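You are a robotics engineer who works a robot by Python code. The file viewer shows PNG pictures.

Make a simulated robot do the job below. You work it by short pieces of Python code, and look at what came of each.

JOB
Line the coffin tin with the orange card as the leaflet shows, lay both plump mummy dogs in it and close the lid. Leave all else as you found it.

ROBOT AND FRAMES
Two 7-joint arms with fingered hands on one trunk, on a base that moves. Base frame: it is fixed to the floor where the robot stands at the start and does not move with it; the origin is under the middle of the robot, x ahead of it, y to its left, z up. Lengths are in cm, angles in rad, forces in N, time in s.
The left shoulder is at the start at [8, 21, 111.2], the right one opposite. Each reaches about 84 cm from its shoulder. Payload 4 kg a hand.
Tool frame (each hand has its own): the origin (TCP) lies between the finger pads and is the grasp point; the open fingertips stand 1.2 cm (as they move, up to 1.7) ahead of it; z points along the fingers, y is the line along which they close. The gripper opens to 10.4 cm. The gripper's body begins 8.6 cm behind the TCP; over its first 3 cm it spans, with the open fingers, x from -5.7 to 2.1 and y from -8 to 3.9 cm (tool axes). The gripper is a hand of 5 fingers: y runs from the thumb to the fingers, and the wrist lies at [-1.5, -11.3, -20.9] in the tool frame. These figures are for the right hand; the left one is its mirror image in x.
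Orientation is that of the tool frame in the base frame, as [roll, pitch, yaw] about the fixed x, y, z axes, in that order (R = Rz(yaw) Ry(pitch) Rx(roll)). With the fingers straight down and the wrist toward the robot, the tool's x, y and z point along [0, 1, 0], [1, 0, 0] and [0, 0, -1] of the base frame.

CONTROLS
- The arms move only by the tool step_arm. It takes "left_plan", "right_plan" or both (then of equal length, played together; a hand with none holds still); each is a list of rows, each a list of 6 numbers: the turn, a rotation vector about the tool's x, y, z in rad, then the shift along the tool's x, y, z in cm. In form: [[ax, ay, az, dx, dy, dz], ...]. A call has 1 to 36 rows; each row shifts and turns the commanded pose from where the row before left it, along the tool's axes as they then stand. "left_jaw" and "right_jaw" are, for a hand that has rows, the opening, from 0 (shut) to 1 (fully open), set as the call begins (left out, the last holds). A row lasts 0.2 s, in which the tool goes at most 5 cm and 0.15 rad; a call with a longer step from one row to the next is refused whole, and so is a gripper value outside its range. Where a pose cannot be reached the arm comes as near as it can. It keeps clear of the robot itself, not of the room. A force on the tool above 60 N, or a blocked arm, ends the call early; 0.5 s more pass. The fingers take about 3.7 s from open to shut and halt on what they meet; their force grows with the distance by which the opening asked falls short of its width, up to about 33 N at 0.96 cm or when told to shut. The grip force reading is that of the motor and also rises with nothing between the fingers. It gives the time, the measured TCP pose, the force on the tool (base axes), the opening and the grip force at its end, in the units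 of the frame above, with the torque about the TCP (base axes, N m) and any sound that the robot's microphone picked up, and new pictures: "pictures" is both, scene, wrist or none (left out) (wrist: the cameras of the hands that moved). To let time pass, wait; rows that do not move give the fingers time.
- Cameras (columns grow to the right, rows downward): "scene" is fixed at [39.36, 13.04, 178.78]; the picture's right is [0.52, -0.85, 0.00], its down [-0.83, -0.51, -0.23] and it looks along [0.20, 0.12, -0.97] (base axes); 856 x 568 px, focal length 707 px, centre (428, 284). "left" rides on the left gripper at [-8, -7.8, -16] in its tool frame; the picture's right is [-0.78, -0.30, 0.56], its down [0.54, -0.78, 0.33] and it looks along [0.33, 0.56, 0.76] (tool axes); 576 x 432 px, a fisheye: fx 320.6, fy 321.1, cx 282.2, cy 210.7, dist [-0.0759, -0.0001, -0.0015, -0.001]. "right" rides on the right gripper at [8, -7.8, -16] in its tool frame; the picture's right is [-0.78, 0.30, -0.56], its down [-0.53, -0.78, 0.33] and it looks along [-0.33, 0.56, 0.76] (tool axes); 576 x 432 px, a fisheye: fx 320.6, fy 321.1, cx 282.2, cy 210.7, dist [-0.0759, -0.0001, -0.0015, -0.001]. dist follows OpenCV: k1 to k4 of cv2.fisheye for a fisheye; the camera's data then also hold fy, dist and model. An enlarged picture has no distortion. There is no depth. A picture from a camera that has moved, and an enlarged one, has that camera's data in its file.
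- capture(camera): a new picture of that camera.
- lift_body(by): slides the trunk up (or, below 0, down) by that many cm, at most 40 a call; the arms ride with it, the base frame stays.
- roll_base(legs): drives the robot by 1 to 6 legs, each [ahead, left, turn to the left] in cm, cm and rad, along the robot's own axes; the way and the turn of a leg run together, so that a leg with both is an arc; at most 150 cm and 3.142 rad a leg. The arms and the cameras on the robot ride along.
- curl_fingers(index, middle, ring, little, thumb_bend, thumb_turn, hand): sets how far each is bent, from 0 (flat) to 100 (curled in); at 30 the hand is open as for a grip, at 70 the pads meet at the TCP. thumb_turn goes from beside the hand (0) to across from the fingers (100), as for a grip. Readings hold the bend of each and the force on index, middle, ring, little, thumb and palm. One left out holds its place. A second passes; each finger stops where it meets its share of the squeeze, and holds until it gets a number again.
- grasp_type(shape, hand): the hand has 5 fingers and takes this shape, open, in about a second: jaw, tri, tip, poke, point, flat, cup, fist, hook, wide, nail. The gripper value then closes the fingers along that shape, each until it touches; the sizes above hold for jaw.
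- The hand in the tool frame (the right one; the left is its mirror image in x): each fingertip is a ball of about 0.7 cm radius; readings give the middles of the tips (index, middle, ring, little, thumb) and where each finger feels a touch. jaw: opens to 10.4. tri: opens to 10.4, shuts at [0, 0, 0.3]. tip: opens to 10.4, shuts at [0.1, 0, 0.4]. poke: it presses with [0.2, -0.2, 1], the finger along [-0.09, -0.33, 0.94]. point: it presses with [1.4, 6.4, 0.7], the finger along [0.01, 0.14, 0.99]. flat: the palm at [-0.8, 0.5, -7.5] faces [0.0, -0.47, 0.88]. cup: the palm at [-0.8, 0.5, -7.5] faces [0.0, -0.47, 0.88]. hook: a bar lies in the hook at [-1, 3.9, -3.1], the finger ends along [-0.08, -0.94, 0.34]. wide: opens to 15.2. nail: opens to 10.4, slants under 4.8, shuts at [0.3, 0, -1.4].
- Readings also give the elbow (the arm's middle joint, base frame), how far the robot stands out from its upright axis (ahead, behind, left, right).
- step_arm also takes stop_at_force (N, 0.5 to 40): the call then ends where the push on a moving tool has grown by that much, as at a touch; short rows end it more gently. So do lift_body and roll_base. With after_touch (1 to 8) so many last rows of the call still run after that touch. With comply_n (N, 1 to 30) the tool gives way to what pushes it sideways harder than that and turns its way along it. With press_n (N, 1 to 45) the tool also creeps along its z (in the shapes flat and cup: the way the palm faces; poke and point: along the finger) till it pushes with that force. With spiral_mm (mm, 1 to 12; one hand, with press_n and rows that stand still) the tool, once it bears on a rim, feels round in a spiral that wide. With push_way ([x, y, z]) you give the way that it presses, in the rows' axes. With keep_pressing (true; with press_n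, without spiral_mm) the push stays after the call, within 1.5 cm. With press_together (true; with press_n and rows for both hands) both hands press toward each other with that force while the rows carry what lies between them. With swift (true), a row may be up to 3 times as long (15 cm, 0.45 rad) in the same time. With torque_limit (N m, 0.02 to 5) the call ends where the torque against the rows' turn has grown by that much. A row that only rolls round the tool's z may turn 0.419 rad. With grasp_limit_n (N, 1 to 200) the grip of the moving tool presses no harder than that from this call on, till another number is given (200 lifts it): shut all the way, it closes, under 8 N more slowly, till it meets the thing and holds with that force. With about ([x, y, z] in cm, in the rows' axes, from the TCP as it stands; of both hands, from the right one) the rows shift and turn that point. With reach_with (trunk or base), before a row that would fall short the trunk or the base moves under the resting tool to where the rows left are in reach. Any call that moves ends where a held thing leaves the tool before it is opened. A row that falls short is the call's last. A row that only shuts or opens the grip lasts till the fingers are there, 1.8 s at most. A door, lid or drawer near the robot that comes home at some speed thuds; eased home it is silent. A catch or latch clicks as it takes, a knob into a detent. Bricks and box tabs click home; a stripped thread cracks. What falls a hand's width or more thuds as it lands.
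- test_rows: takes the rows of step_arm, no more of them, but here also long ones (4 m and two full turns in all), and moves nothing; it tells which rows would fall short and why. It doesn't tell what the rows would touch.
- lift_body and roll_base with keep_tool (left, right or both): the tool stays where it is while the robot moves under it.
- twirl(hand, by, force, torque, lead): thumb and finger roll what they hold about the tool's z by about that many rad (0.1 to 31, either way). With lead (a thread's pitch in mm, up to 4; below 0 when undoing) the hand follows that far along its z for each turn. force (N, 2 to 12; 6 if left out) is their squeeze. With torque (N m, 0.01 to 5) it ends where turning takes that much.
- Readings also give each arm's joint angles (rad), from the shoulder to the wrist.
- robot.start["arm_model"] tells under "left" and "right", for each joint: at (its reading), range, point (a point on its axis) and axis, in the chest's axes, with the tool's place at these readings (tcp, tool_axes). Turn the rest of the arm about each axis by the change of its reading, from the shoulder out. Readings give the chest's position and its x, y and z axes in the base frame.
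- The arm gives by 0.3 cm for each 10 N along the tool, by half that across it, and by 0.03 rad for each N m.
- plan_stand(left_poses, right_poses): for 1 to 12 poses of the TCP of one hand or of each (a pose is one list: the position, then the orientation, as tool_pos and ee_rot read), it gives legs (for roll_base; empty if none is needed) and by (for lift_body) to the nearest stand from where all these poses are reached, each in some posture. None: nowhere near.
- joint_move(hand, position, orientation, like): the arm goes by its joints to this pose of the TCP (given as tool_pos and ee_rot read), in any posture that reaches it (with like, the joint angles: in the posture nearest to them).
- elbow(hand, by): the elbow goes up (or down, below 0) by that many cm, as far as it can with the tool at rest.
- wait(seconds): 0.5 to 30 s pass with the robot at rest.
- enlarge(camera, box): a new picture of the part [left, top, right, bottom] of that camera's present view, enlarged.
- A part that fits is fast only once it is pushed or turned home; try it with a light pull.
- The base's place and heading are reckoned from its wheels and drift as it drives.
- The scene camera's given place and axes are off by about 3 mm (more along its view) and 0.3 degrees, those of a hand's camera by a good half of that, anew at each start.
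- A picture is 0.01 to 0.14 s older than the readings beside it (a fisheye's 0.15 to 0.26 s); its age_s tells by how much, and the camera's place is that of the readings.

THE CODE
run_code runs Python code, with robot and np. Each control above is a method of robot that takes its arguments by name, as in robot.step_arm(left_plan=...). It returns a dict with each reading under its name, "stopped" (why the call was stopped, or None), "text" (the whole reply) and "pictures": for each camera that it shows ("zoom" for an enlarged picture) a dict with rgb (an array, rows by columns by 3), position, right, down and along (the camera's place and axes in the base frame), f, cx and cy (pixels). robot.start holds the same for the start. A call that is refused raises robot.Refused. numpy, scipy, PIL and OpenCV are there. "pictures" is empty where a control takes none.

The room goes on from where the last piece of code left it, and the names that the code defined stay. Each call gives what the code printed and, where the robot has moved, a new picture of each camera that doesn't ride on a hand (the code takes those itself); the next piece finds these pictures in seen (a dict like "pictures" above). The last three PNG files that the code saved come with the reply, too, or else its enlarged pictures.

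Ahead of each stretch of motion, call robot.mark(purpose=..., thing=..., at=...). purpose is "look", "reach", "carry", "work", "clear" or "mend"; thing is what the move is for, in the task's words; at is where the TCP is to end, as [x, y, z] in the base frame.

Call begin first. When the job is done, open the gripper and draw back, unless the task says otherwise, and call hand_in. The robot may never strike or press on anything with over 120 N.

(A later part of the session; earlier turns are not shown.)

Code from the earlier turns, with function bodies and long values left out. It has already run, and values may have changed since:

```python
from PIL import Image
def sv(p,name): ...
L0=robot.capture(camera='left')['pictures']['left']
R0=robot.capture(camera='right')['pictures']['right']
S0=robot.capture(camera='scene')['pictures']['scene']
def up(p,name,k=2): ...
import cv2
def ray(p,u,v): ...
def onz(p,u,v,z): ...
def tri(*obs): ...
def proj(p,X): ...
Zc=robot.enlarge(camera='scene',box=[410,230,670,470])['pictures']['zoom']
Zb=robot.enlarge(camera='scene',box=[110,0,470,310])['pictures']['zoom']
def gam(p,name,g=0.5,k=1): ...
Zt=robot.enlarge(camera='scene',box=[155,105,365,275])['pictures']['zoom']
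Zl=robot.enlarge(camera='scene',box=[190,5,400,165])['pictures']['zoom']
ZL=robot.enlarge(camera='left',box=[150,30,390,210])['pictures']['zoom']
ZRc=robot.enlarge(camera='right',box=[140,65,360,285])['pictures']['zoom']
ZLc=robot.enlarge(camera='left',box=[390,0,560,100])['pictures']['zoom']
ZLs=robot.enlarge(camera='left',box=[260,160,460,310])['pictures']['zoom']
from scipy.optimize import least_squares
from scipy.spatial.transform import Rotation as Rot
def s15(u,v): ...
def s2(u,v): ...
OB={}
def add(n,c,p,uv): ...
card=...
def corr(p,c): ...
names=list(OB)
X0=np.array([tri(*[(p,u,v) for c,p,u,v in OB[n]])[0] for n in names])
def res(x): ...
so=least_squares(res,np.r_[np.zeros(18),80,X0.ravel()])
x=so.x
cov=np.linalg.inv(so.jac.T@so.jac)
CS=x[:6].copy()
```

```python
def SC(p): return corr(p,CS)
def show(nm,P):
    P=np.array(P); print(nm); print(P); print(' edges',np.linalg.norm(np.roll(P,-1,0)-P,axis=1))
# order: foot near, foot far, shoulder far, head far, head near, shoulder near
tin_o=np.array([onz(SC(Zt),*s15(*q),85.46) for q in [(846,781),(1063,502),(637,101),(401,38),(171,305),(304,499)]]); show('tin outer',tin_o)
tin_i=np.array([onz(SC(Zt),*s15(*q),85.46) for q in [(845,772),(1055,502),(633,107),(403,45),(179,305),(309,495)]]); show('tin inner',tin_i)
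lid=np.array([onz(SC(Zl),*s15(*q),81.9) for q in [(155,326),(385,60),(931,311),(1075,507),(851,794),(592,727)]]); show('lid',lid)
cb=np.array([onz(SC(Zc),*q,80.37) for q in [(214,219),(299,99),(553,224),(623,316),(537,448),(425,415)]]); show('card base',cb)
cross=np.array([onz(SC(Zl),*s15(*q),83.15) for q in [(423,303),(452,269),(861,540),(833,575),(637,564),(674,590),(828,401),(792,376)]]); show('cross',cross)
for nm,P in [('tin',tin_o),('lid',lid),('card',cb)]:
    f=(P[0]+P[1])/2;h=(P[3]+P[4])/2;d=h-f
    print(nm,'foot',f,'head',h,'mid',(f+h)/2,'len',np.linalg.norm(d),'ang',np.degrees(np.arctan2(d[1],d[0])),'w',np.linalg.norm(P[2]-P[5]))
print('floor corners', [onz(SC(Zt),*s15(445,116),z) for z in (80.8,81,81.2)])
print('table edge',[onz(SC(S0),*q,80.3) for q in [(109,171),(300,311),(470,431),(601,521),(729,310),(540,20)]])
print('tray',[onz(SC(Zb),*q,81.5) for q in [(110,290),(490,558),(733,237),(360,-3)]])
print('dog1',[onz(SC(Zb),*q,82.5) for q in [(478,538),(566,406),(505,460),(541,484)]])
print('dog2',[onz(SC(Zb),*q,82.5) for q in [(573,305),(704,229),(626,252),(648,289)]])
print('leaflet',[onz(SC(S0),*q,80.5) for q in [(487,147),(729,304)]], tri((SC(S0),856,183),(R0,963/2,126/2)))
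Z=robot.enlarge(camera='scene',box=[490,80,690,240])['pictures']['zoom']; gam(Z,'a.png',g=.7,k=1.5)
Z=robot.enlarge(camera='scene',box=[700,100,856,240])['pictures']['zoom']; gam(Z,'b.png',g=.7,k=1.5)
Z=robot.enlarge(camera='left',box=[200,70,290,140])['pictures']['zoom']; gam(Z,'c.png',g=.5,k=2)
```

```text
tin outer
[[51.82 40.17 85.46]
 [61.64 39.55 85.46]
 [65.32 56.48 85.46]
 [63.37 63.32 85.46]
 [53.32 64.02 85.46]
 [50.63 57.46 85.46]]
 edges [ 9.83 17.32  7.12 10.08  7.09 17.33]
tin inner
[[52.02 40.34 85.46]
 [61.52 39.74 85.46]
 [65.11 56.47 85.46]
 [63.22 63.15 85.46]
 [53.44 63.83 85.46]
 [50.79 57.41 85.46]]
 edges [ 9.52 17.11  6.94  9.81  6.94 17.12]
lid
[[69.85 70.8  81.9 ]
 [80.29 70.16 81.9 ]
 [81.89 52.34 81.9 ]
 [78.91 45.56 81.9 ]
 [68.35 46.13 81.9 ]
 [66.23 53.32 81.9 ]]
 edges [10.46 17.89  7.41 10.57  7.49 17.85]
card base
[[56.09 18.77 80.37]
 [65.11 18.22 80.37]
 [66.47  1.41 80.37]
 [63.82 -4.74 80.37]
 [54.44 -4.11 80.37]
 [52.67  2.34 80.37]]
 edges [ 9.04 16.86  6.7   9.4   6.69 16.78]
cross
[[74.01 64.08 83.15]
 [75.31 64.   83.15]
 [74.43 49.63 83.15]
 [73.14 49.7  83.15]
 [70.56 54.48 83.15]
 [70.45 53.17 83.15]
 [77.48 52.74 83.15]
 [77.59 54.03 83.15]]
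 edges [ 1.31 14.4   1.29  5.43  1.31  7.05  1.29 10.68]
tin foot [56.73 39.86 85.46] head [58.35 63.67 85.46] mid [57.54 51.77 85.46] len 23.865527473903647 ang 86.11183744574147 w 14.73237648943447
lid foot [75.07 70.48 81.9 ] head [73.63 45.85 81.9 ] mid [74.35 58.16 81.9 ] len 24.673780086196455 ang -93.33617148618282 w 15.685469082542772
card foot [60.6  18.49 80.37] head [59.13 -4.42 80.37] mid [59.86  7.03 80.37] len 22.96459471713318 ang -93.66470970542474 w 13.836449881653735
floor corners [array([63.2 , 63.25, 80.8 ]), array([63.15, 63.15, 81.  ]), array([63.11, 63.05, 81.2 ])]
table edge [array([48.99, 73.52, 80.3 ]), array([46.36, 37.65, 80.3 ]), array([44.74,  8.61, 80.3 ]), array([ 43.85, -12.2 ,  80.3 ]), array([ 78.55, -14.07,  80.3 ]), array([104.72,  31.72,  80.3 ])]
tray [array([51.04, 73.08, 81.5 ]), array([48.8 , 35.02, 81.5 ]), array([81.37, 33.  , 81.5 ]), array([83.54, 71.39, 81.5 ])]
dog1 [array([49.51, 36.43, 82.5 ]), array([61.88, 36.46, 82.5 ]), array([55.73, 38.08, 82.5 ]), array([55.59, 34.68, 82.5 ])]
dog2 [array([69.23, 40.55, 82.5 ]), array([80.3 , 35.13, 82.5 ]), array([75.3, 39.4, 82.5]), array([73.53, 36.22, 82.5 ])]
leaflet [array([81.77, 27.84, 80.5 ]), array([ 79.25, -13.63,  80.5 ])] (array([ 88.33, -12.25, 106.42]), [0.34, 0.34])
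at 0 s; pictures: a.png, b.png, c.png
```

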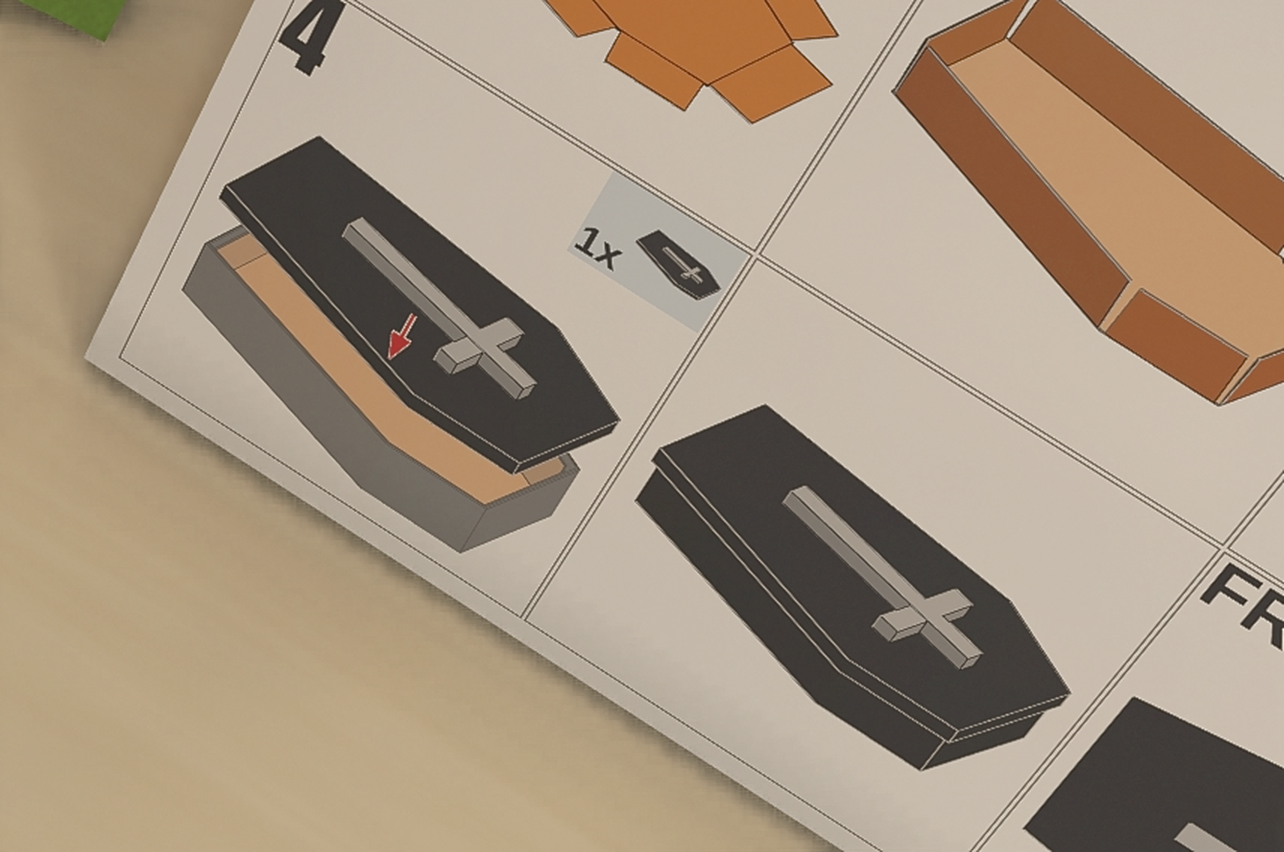

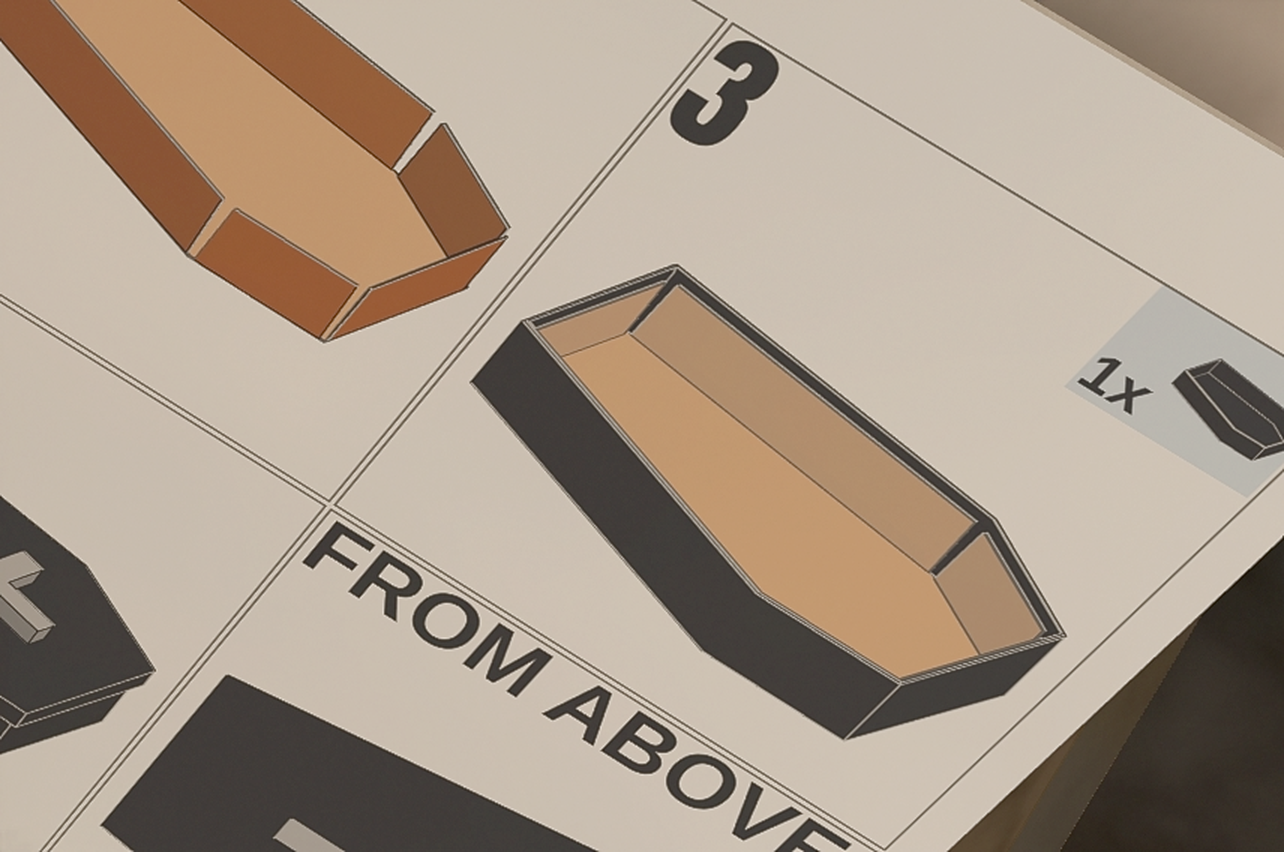

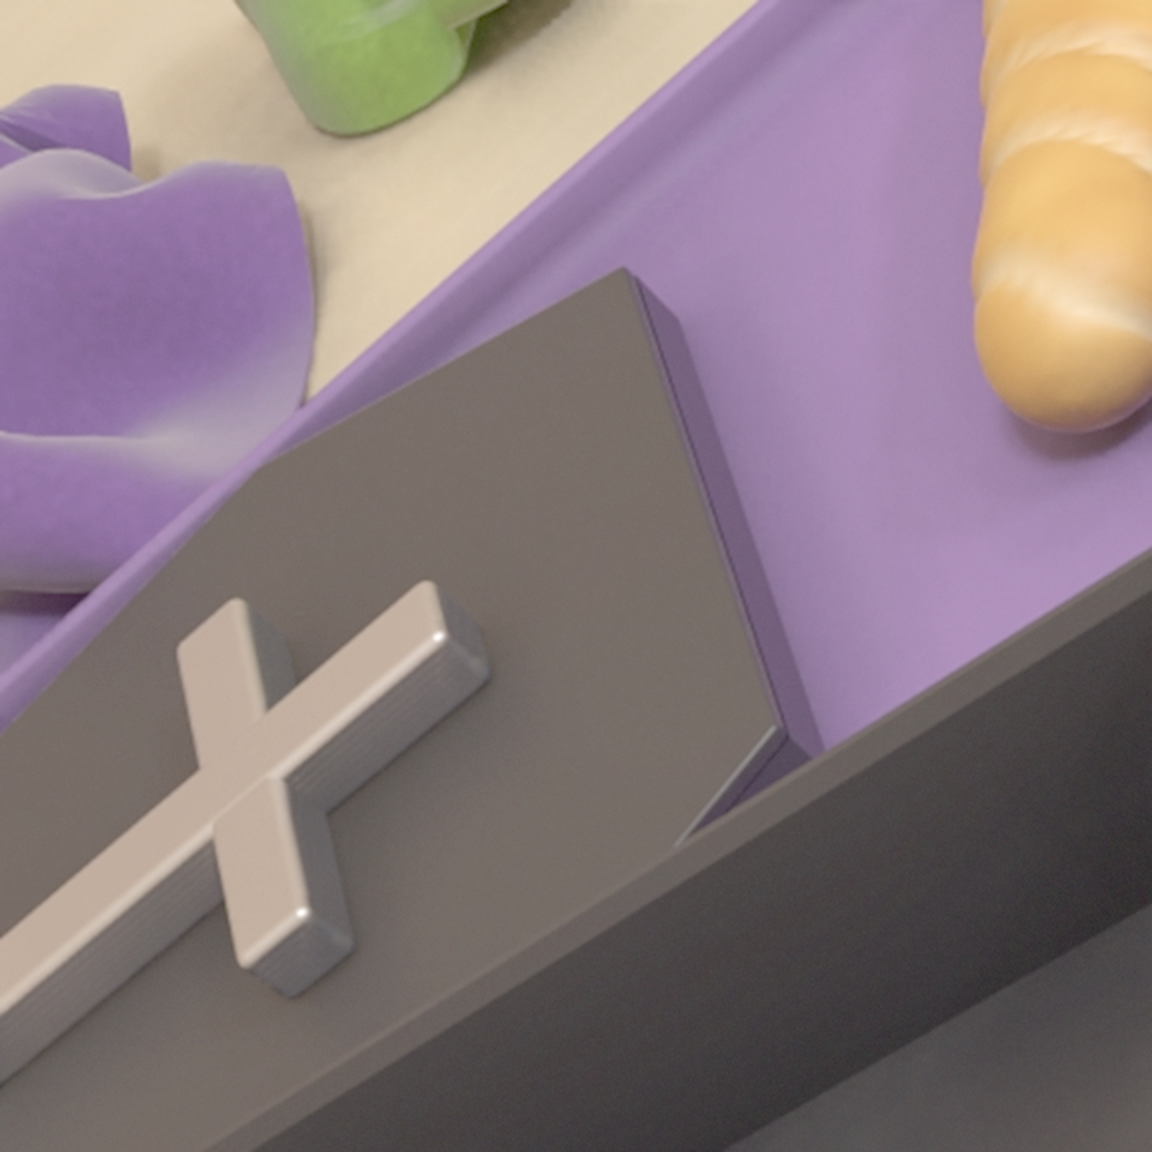

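```python
from scipy.spatial.transform import Slerp
ST=dict(robot.start)
def upd(r):
    for k,v in r.items():
        if k not in('pictures',): ST[k]=v
    return r
def pose(h): return np.array(ST[h+'_tool_pos'],float), Rot.from_euler('xyz',ST[h+'_ee_rot']).as_matrix()
def Rz(a): return Rot.from_euler('z',a,degrees=True).as_matrix()
def Rax(ax,a): ax=np.array(ax,float); return Rot.from_rotvec(ax/np.linalg.norm(ax)*np.radians(a)).as_matrix()
D0=np.array([[0,1,0],[1,0,0],[0,0,-1.]]).T
def down(a): return Rz(a)@D0      # fingers down, thumb->fingers along heading a
H0=np.array([[0,1,0],[0,0,1],[1,0,0.]]).T
def horiz(a): return Rz(a)@H0     # fingers along heading a, thumb below
def dirv(a): return np.array([np.cos(np.radians(a)),np.sin(np.radians(a)),0])
def torows(p,R,poses):
    rows=[]
    for q,Q in poses:
        rows.append([float(v) for v in np.r_[Rot.from_matrix(R.T@Q).as_rotvec(),R.T@(np.array(q)-p)]]); p,R=np.array(q,float),Q
    return rows
def seg(p,R,q,Q,ds=3.5,da=.13,n=None):
    p=np.array(p,float);q=np.array(q,float);rv=Rot.from_matrix(R.T@Q).as_rotvec()
    n=n or max(1,int(np.ceil(max(np.linalg.norm(q-p)/ds,np.linalg.norm(rv)/da))))
    return [(p+(q-p)*i/n,R@Rot.from_rotvec(rv*i/n).as_matrix()) for i in range(1,n+1)]
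def path(p,R,wps):
    out=[]
    for w in wps:
        out+=seg(p,R,w[0],w[1],*w[2:]); p,R=out[-1]
    return out
def brief(h):
    print('t',ST['clock'],'stop',ST['stopped'],h,'pos',ST[h+'_tool_pos'],'rot',np.round(ST[h+'_ee_rot'],3).tolist(),'F',ST[h+'_wrist_force'],'T',ST[h+'_wrist_torque'],'w',ST[h+'_grip_width'],'g',ST[h+'_grasp_force'],'ff',ST[h+'_finger forces'],'elbow',ST[h+'_elbow'],'q',ST[h+'_joint angles'])
def play(h,poses,jaw=None,start=None,**kw):
    p,R=start or pose(h); a={h+'_plan':torows(p,R,poses)}
    if jaw is not None: a[h+'_jaw']=jaw
    r=upd(robot.step_arm(**a,**kw)); brief(h); return r
def go(h,wps,jaw=None,start=None,**kw):
    p,R=start or pose(h); return play(h,path(p,R,wps),jaw,start=(p,R),**kw)
def test(h,poses):
    p,R=pose(h); r=robot.test_rows(**{h+'_plan':torows(p,R,poses)}); print(r['text']); return r
AM=robot.start['arm_model']
def fk(h,q,chest):
    m=AM[h];R=np.eye(3);t=np.zeros(3);pts=[]
    for i in range(7):
        pt=np.array(m['point'][i]);ax=np.array(m['axis'][i]);pts.append(R@pt+t+chest)
        Ri=Rot.from_rotvec(ax/np.linalg.norm(ax)*(q[i]-m['at'][i])).as_matrix()
        t=t+R@(pt-Ri@pt);R=R@Ri
    return R@np.array(m['tcp'])+t+chest,R@np.array(m['tool_axes']).T,pts
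def ik(h,p,Q,q0,chest,w=0.3):
    rg=np.array(AM[h]['range']);q0=np.clip(q0,rg[:,0]+.02,rg[:,1]-.02)
    def f(q):
        a,B,_=fk(h,q,chest);return np.r_[a-p,30*Rot.from_matrix(B.T@Q).as_rotvec(),w*(q-q0)]
    s=least_squares(f,q0,bounds=(rg[:,0]+.01,rg[:,1]-.01),max_nfev=40);return s.x,np.linalg.norm(s.fun[:6])
p,R=pose('right')
P=path(p,R,[([59.9,7,84],down(-70),10,.4),([59.9,7,80],down(-70),10,.4),([61.3,10,80],down(0),10,.4),([59,13,80],down(86),10,.4),([50.5,13,80],down(86),10,.4)])
r=test('right',P); print(r.keys())
q=np.array(ST['right_joint angles'])
for a,B in P:
    q,e=ik('right',a,B,q,np.array([.24,.19,111.28])); print(a,q,round(e,2),fk('right',q,np.array([.24,.19,111.28]))[2][3])
p,R=pose('left')
P=path(p,R,[([36,19,80.4],horiz(-22),10,.4),([42.5,16,80.4],horiz(-22),10,.4),([42.5,16,92],horiz(-22),10,.4),([49,52.5,92],horiz(4),10,.4),([49,52.5,85.5],horiz(4),10,.4)])
r=test('left',P)
q=np.array(ST['left_joint angles'])
for a,B in P:
    q,e=ik('left',a,B,q,np.array([.24,.19,111.28])); print(a,q,round(e,2),fk('left',q,np.array([.24,.19,111.28]))[2][3])
print('counter',[onz(SC(S0),632,568,z) for z in (88,92,96)],[onz(SC(S0),835,215,z) for z in (88,92,96)],[onz(ZLc,*s2(470,80),z) for z in (88,90,92,96)])
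```

```text
right hand would fall short: row 4, 5 (row 4: joint 4 at its end (1 is at the shoulder); short by 0.4 cm and 0.017 rad; another posture of the arm reaches the last pose; with reach_with the robot looks for a place from which the rows are in reach)
right fingertips at the last pose, as now bent (base frame): [[50.3, 18.8, 79.8], [52.0, 18.8, 79.7], [53.7, 18.7, 80.1], [55.1, 18.4, 82.0], [50.0, 7.1, 79.9]]
dict_keys(['stopped', 'text', 'right hand would fall short', 'right fingertips at the last pose, as now bent (base frame)', 'pictures'])
[46.56  7.25 91.22] [-0.91  0.83  0.1   1.52 -0.7  -1.94  0.73] 0.0 [20.79 -4.43 89.67]
[51.01  7.17 88.81] [-0.87  0.93  0.13  1.22 -0.79 -1.89  1.03] 0.0 [22.58 -3.29 91.81]
[55.45  7.08 86.41] [-0.81  1.1   0.18  0.81 -0.84 -1.84  1.39] 0.01 [25.52 -2.01 95.86]
[59.9  7.  84. ] [-0.69  1.44  0.21  0.04 -0.82 -1.69  1.89] 0.5 [ 30.51  -1.88 105.53]
[59.9  7.  80. ] [-0.69  1.38  0.21  0.04 -0.81 -1.63  1.93] 0.93 [ 30.17  -2.16 103.61]
[60.25  7.75 80.  ] [-0.73  1.22  0.17  0.35 -0.81 -1.57  1.59] 0.01 [28.39 -2.49 99.16]
[60.6  8.5 80. ] [-0.73  1.07  0.14  0.63 -0.74 -1.49  1.24] 0.0 [26.74 -3.8  95.2 ]
[60.95  9.25 80.  ] [-0.71  0.98  0.13  0.8  -0.62 -1.38  0.92] 0.0 [25.88 -5.29 92.87]
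[61.3 10.  80. ] [-0.67  0.92  0.13  0.9  -0.45 -1.27  0.58] 0.0 [25.71 -6.66 91.63]
[60.72 10.75 80.  ] [-0.61  0.88  0.13  0.97 -0.19 -1.21  0.13] 0.0 [25.82 -8.19 90.69]
[60.15 11.5  80.  ] [-0.55  0.9   0.14  0.94  0.09 -1.22 -0.33] 0.0 [26.96 -9.06 91.19]
[59.58 12.25 80.  ] [-0.5   0.99  0.16  0.78  0.3  -1.29 -0.76] 0.0 [28.99 -9.25 93.2 ]
[59. 13. 80.] [-0.45  1.15  0.18  0.48  0.43 -1.36 -1.18] 0.01 [31.78 -8.98 97.29]
[50.5 13.  80. ] [-0.57  0.84  0.17  1.06  0.43 -1.55 -1.  ] 0.01 [25.53 -9.38 89.76]
every row is in reach
left fingertips at the last pose, as now bent (base frame): [[49.2, 51.8, 91.5], [49.2, 53.5, 91.6], [48.7, 55.2, 91.7], [46.7, 56.6, 91.4], [49.1, 52.5, 79.8]]
[36.18 38.39 92.78] [ 1.45  0.41 -0.42  2.19  1.02 -1.78 -0.4 ] 0.0 [ 8.51 31.38 83.13]
[36.14 33.54 89.69] [ 1.53 -0.09 -0.33  2.24  1.19 -1.6  -0.88] 0.01 [ 7.26 16.52 81.63]
[36.09 28.7  86.59] [ 1.59 -0.43 -0.25  2.08  1.48 -1.6  -1.4 ] 0.0 [ 7.9   6.73 84.89]
[36.05 23.85 83.5 ] [ 1.63 -0.55 -0.25  1.78  1.72 -1.76 -1.8 ] 0.0 [ 8.57  3.8  86.7 ]
[36.  19.  80.4] [ 1.65 -0.51 -0.35  1.37  1.88 -1.97 -2.12] 0.0 [ 8.74  4.86 86.  ]
[42.5 16.  80.4] [ 1.73 -0.52 -0.62  1.3   1.85 -1.79 -2.24] 0.0 [ 9.57  4.82 86.05]
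[42.5 16.  86.2] [ 1.7  -0.62 -0.61  1.56  1.84 -1.73 -2.1 ] 0.0 [ 9.33  2.24 87.89]
[42.5 16.  92. ] [ 1.68 -0.7  -0.63  1.78  1.81 -1.65 -1.96] 0.0 [ 9.05  0.46 89.42]
[44.12 25.12 92.  ] [ 1.84 -0.49 -0.75  1.7   1.91 -1.54 -1.89] 0.0 [10.9   5.74 85.6 ]
[45.75 34.25 92.  ] [ 1.86 -0.19 -0.88  1.57  2.15 -1.29 -1.94] 0.01 [ 8.53 14.1  82.09]
[47.38 43.38 92.  ] [ 1.68  0.13 -0.85  1.39  2.48 -1.1  -2.1 ] 0.01 [ 6.31 23.54 81.44]
[49.  52.5 92. ] [ 1.49  0.37 -0.73  1.14  2.71 -1.06 -2.24] 0.0 [ 7.49 30.68 82.89]
[49.  52.5 85.5] [ 1.4   0.4  -0.7   0.87  2.79 -1.25 -2.38] 0.0 [ 8.55 31.47 83.17]
counter [array([ 40.7 , -16.03,  88.  ]), array([ 40.63, -14.76,  92.  ]), array([ 40.57, -13.5 ,  96.  ])] [array([ 94.87, -18.42,  88.  ]), array([ 92.42, -17.05,  92.  ]), array([ 89.97, -15.68,  96.  ])] [array([ 89.72, -19.19,  88.  ]), array([ 84.61, -14.65,  90.  ]), array([ 79.5 , -10.11,  92.  ]), array([69.27, -1.03, 96.  ])]
at 0 s; pictures: scene
```

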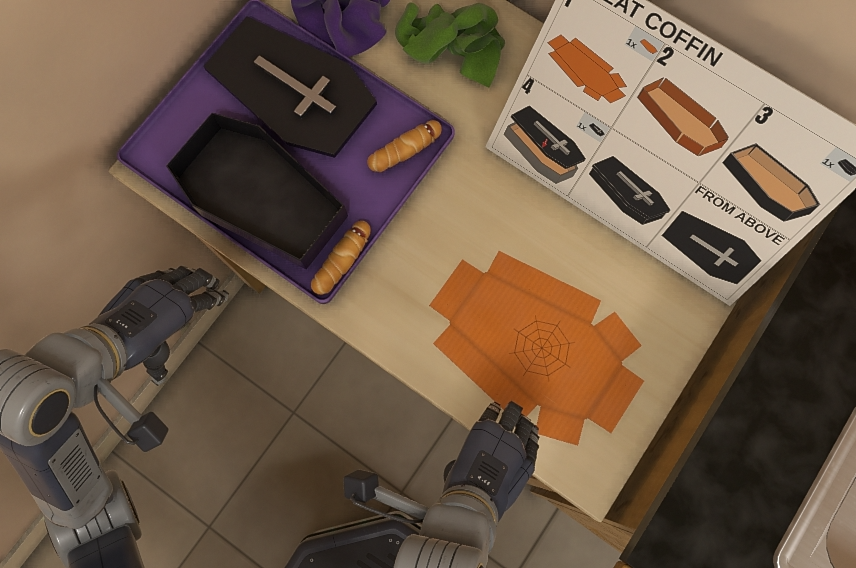

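```python
robot.mark(purpose='reach',thing='orange card',at=[59.8,6.5,80.0])
r=upd(robot.grasp_type(shape='wide',hand='right'))
r=upd(robot.grasp_type(shape='tri',hand='left')); print(r['text'])
up(robot.capture(camera='left')['pictures']['left'],'a.png'); up(robot.capture(camera='right')['pictures']['right'],'b.png')
```

```text
clock: 1.8
left_tool_pos: [36.24, 43.29, 95.89]
left_ee_rot: [-3.138, 0.004, 1.572]
left_wrist_force: [-0.2, -0.3, 0.6]
left_wrist_torque: [0.01, 0.01, -0.03]
left_grip_width: 10.2
left_grasp_force: 0.1
left_shape: tri
left_bend: [31.0, 30.0, 92.0, 92.0, 30.0, 97.0]
left_finger forces: [0.0, 0.1, 0.0, 0.0, 0.0, 0.0]
left_fingertips: [[-0.75, 5.79, 0.31], [0.93, 5.88, 0.39], [2.53, -0.72, -4.98], [3.6, -1.02, -5.58], [0.0, -5.88, 0.17]]
left_joint angles: [1.351, 0.845, -0.466, 1.983, 0.986, -2.012, -0.164]
left_elbow: [11.77, 41.92, 90.43]
right_tool_pos: [42.12, 7.35, 93.64]
right_ee_rot: [-3.14, 0.001, 1.571]
right_wrist_force: [0.6, -1.1, -0.2]
right_wrist_torque: [-0.01, 0.02, 0.0]
right_grip_width: 15.16
right_grasp_force: 0.0
right_shape: wide
right_bend: [14.0, 16.0, 13.0, 0.0, 0.0, 100.0]
right_finger forces: [0.1, 0.0, 0.1, 0.1, 0.0, 0.0]
right_fingertips: [[0.52, 8.23, -1.43], [-1.1, 8.31, -1.31], [-2.71, 8.38, -1.75], [-4.64, 7.65, -3.58], [-0.09, -8.41, -1.44]]
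right_joint angles: [-0.925, 0.792, 0.072, 1.758, -0.588, -2.011, 0.461]
right_elbow: [19.7, -5.09, 88.47]
trunk travel left (down, up): [-48.7, 35.3]
robot x, y, heading: [-0.28, -0.06, 0.003]
stands out: [51.8, 27.0, 49.6, 30.0]
chest position: [0.24, 0.19, 111.28]
chest axes: [[1.0, 0.0, -0.0018], [0.0, 1.0, -0.0017], [0.0018, 0.0017, 1.0]]
at 2 s; pictures: scene, a.png, b.png
```

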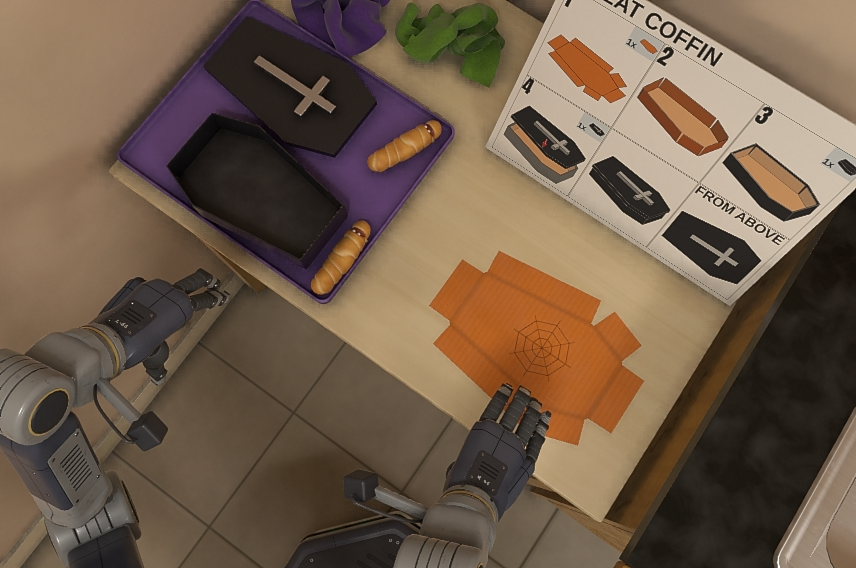

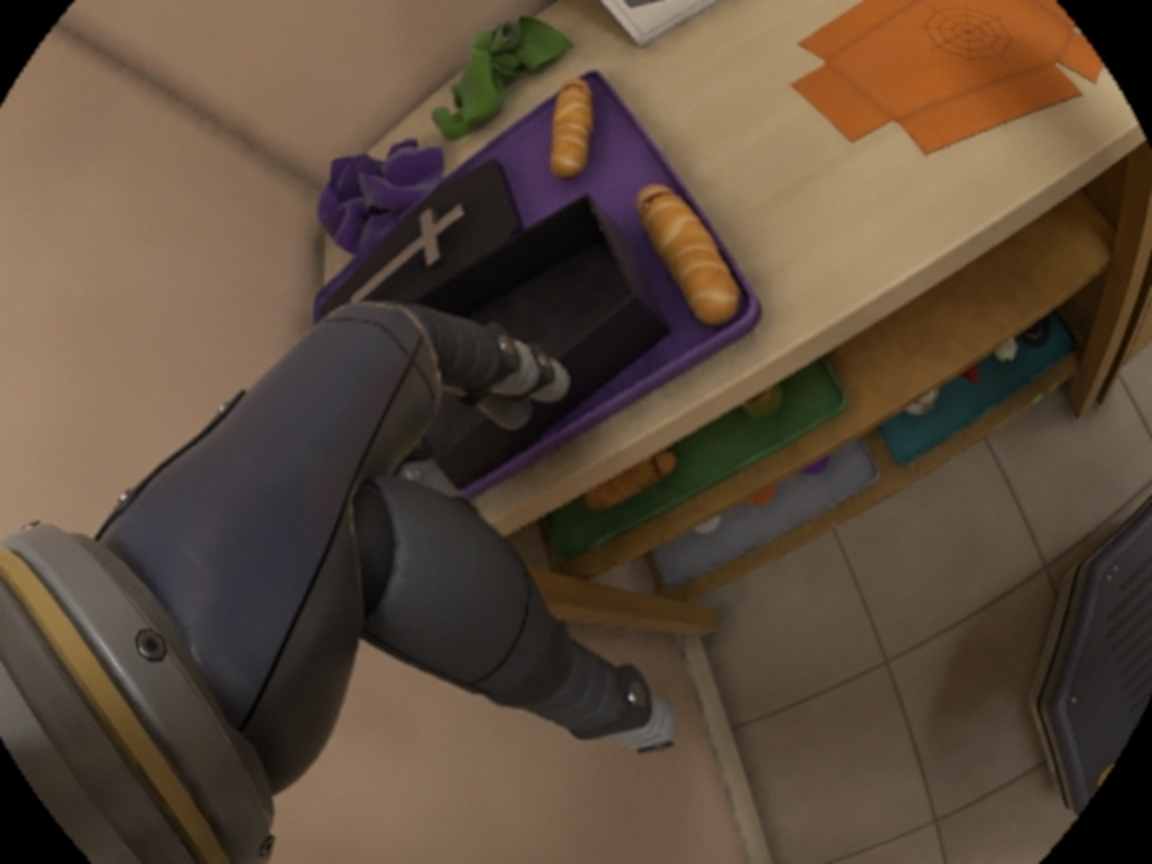

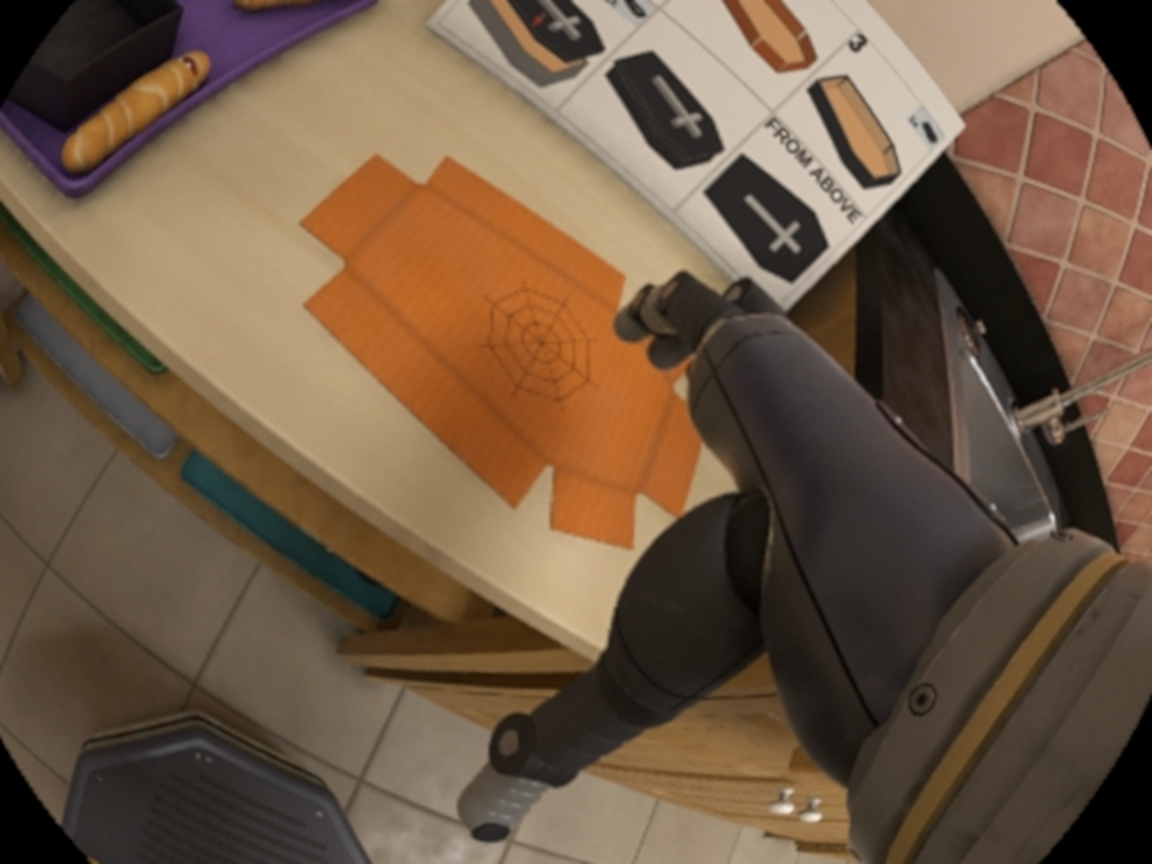

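```python
robot.mark(purpose='reach',thing='orange card',at=[59.8,6.6,79.7])
p,R=pose('right')
P=path(p,R,[([58.5,6.6,84.5],down(-54)),([59.8,6.6,80.8],down(-58),1.5)])
test('right',P+[(np.array([59.8,6.6,79.2]),down(-58))])
r=play('right',P)
r=upd(robot.step_arm(right_plan=[[0]*6]*4,press_n=5)); print(r['text'])
```

```text
every row is in reach
right fingertips at the last pose, as now bent (base frame): [[64.6, 0.0, 80.7], [63.2, -1.0, 80.6], [61.8, -2.0, 81.0], [59.9, -2.3, 82.9], [55.3, 13.7, 80.8]]
t 5.1 stop None right pos [59.79, 6.65, 80.88] rot [3.137, -0.005, 0.559] F [0.4, 0.3, 0.1] T [0.01, 0.01, -0.01] w 15.16 g 0.1 ff [0.0, 0.0, 0.0, 0.0, 0.0, 0.0] elbow [27.96, -2.35, 98.81] q [-0.733, 1.203, 0.211, 0.424, -0.846, -1.653, 1.614]
clock: 6.2
left_tool_pos: [36.24, 43.22, 95.88]
left_ee_rot: [-3.138, 0.004, 1.572]
left_wrist_force: [-0.3, -0.1, 0.5]
left_mean force: [0.01, -0.08, -0.1]
left_wrist_torque: [-0.03, -0.01, -0.01]
left_grip_width: 10.2
left_grasp_force: 0.0
left_shape: tri
left_bend: [31.0, 30.0, 95.0, 96.0, 30.0, 97.0]
left_finger forces: [0.0, 0.0, 0.1, 0.1, 0.0, 0.0]
left_fingertips: [[-0.75, 5.79, 0.31], [0.93, 5.88, 0.39], [2.42, -0.71, -5.55], [3.59, -0.8, -6.07], [0.02, -6.0, 0.18]]
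left_joint angles: [1.351, 0.843, -0.466, 1.988, 0.986, -2.014, -0.162]
left_elbow: [11.77, 41.92, 90.43]
right_tool_pos: [59.84, 6.63, 80.06]
right_ee_rot: [3.137, -0.004, 0.559]
right_wrist_force: [0.0, -0.2, -0.4]
right_mean force: [-0.04, 0.08, -0.19]
right_wrist_torque: [0.02, 0.01, -0.02]
right_grip_width: 15.16
right_grasp_force: 0.1
right_shape: wide
right_bend: [14.0, 16.0, 13.0, 0.0, 0.0, 100.0]
right_finger forces: [0.0, 0.0, 0.0, 0.0, 0.0, 0.1]
right_fingertips: [[0.52, 8.23, -1.43], [-1.1, 8.31, -1.31], [-2.71, 8.38, -1.75], [-4.64, 7.65, -3.58], [-0.09, -8.41, -1.44]]
right_joint angles: [-0.73, 1.199, 0.211, 0.4, -0.845, -1.634, 1.632]
right_elbow: [28.12, -2.58, 98.55]
right joints allow a turn about the tool's z of: [0.175, -2.793]
trunk travel left (down, up): [-48.7, 35.3]
robot x, y, heading: [-0.28, -0.06, 0.003]
stands out: [65.8, 27.0, 49.5, 29.9]
chest position: [0.26, 0.21, 111.12]
chest axes: [[1.0, 0.0, -0.0024], [0.0, 1.0, -0.0019], [0.0024, 0.0019, 1.0]]
at 6 s; pictures: scene
```

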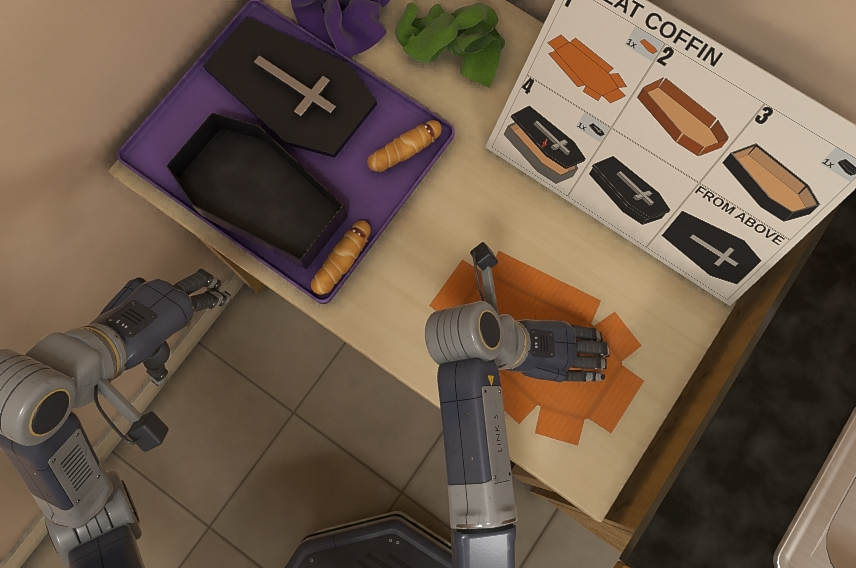

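```python
def lines(r,h): print('\n'.join(l for l in r['text'].split('\n') if not l.startswith({'left':'right','right':'left'}[h]) and not l.startswith(('trunk','stands','chest axes'))))
r=upd(robot.step_arm(right_plan=[[0]*6]*6,press_n=5)); lines(r,'right')
Z=robot.enlarge(camera='scene',box=[330,320,620,540])['pictures']['zoom']; gam(Z,'a.png',g=1,k=1.5); Ze=Z
up(robot.capture(camera='right')['pictures']['right'],'b.png')
```

```text
clock: 7.7
right_tool_pos: [59.7, 6.64, 79.3]
right_ee_rot: [3.131, -0.004, 0.561]
right_wrist_force: [-1.4, 0.7, 4.9]
right_mean force: [-0.31, 0.18, 1.4]
right_wrist_torque: [-0.2, -0.05, -0.05]
right_grip_width: 15.16
right_grasp_force: 0.0
right_shape: wide
right_bend: [14.0, 16.0, 13.0, 0.0, 0.0, 100.0]
right_finger forces: [0.0, 3.4, 0.0, 0.0, 1.5, 0.0]
right_fingertips: [[0.52, 8.23, -1.43], [-1.07, 8.29, -1.34], [-2.71, 8.38, -1.75], [-4.64, 7.65, -3.58], [-0.05, -8.41, -1.55]]
right_touch: [-, [-1.1, 8.81, -0.64], -, -, [-0.05, -8.34, -0.9]]
right_joint angles: [-0.728, 1.196, 0.208, 0.379, -0.846, -1.618, 1.649]
right_elbow: [27.94, -2.64, 98.1]
right joints allow a turn about the tool's z of: [0.0, -2.793]
robot x, y, heading: [-0.28, -0.06, 0.003]
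chest position: [0.2, 0.2, 111.25]
at 8 s; pictures: scene, a.png, b.png
```

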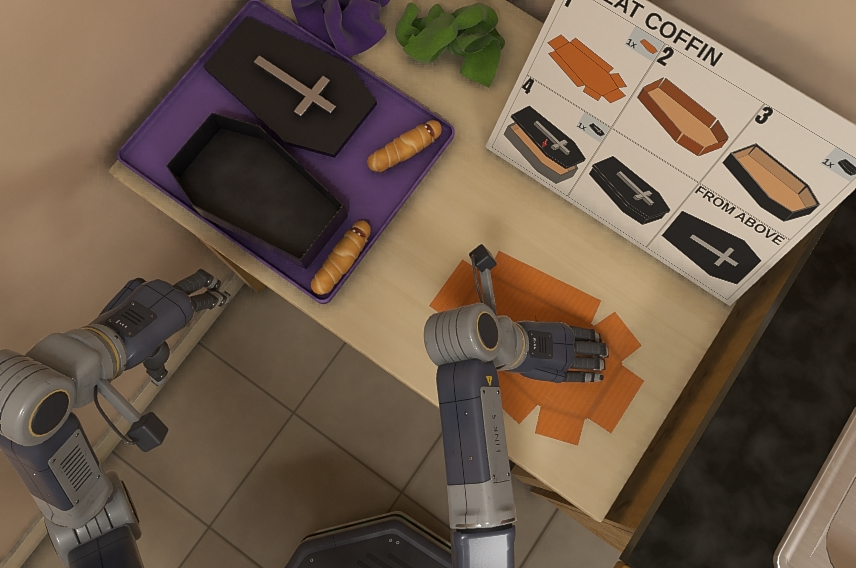

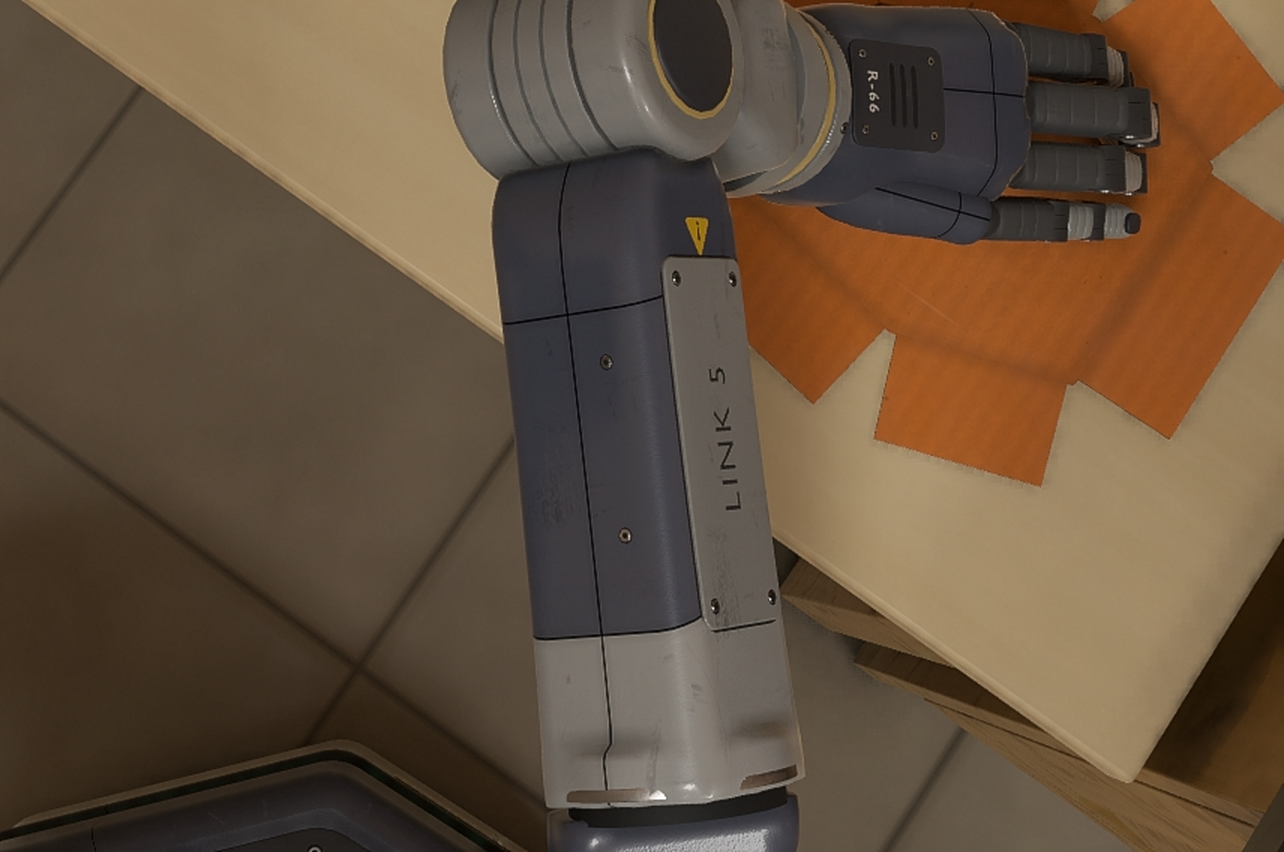

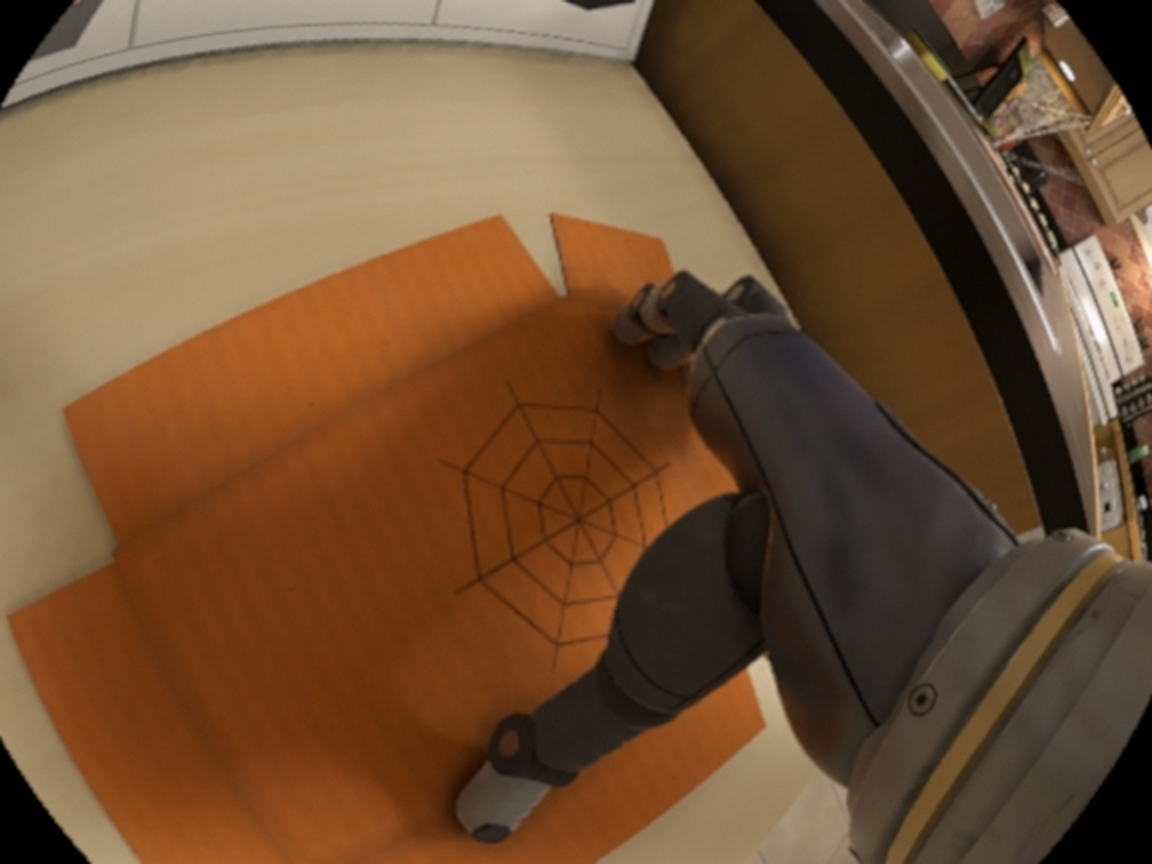

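```python
def res2(x): return np.r_[res(x),(x[18]-80.08)/0.04]
so=least_squares(res2,so.x); x=so.x; CS=x[:6].copy(); CL=x[6:12].copy(); CR=x[12:18].copy()
PT=dict(zip(names,x[19:].reshape(-1,3)))
for n in names: print(n,PT[n])
EDGE=np.array([onz(SC(Ze),*s15(*q),79.8) for q in [(20,3),(500,341),(775,538),(1118,781)]]); print(EDGE)
def Rx(a): return Rot.from_rotvec([a,0,0]).as_matrix()
robot.mark(purpose='work',thing='orange card',at=[60.8,9.0,79.3])
p0=np.array([59.8,6.6,79.3]); T=Rx(-0.007)
P=[(p0,down(-58)@T)]+[(p0+np.array([1.2*min(1,i/5),2.4*i/12,0]),down(-58+80*i/12)@T) for i in range(1,13)]
r=play('right',P,start=(p0,down(-58)),press_n=5); CMD=P[-1]; lines(r,'right')
up(robot.capture(camera='right')['pictures']['right'],'b.png')
```

```text
c_f_far [65.18 21.98 80.07]
c_f_near [56.8  22.48 80.1 ]
c_ln_f [52.47 19.17 80.08]
c_lf_f [69.06 18.14 80.08]
c_lf_s [70.38  1.93 80.09]
c_sf_s [70.   -0.46 80.06]
c_sf_h [67.68 -5.99 80.09]
c_h_far [63.49 -8.66 80.11]
c_h_near [54.79 -8.17 80.07]
c_sn_h [50.91 -5.02 80.08]
c_sn_s [49.26  0.83 80.09]
c_ln_s [49.2   3.27 80.09]
c_web [59.97  5.81 80.11]
t_ff [61.79 39.62 85.22]
t_fn [51.92 40.26 85.25]
t_fnb [51.93 40.28 80.58]
l_hf [79.18 45.69 81.61]
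x_hf [74.66 49.77 82.91]
x_nf [70.78 54.68 82.86]
x_ff [77.81 54.16 83.  ]
[[ 46.37  35.27  79.8 ]
 [ 45.19  13.86  79.8 ]
 [ 44.45   2.05  79.8 ]
 [ 43.63 -12.14  79.8 ]]
t 10.8 stop None right pos [60.98, 8.85, 79.4] rot [3.128, 0.003, 1.947] F [0.0, -0.6, 5.2] T [0.07, -0.27, -0.13] w 15.11 g 0.0 ff [0.1, 3.9, 0.0, 0.1, 1.1, 0.1] elbow [24.69, -8.76, 89.54] q [-0.604, 0.836, 0.173, 1.038, -0.183, -1.204, 0.072]
clock: 10.8
right_tool_pos: [60.98, 8.85, 79.4]
right_ee_rot: [3.128, 0.003, 1.947]
right_wrist_force: [0.0, -0.6, 5.2]
right_wrist_torque: [0.07, -0.27, -0.13]
right_grip_width: 15.11
right_grasp_force: 0.0
right_shape: wide
right_bend: [14.0, 15.0, 13.0, 0.0, 0.0, 100.0]
right_finger forces: [0.1, 3.9, 0.0, 0.1, 1.1, 0.1]
right_fingertips: [[0.52, 8.23, -1.43], [-1.09, 8.39, -1.25], [-2.71, 8.38, -1.75], [-4.66, 7.67, -3.76], [0.02, -8.27, -1.64]]
right_touch: [-, [-0.92, 8.92, -0.61], -, -, [0.0, -8.43, -0.88]]
right_joint angles: [-0.604, 0.836, 0.173, 1.038, -0.183, -1.204, 0.072]
right_elbow: [24.69, -8.76, 89.54]
right joints allow a turn about the tool's z of: [1.222, -1.222]
robot x, y, heading: [-0.28, -0.06, 0.003]
chest position: [0.19, 0.14, 111.24]
at 11 s; pictures: scene, b.png
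```

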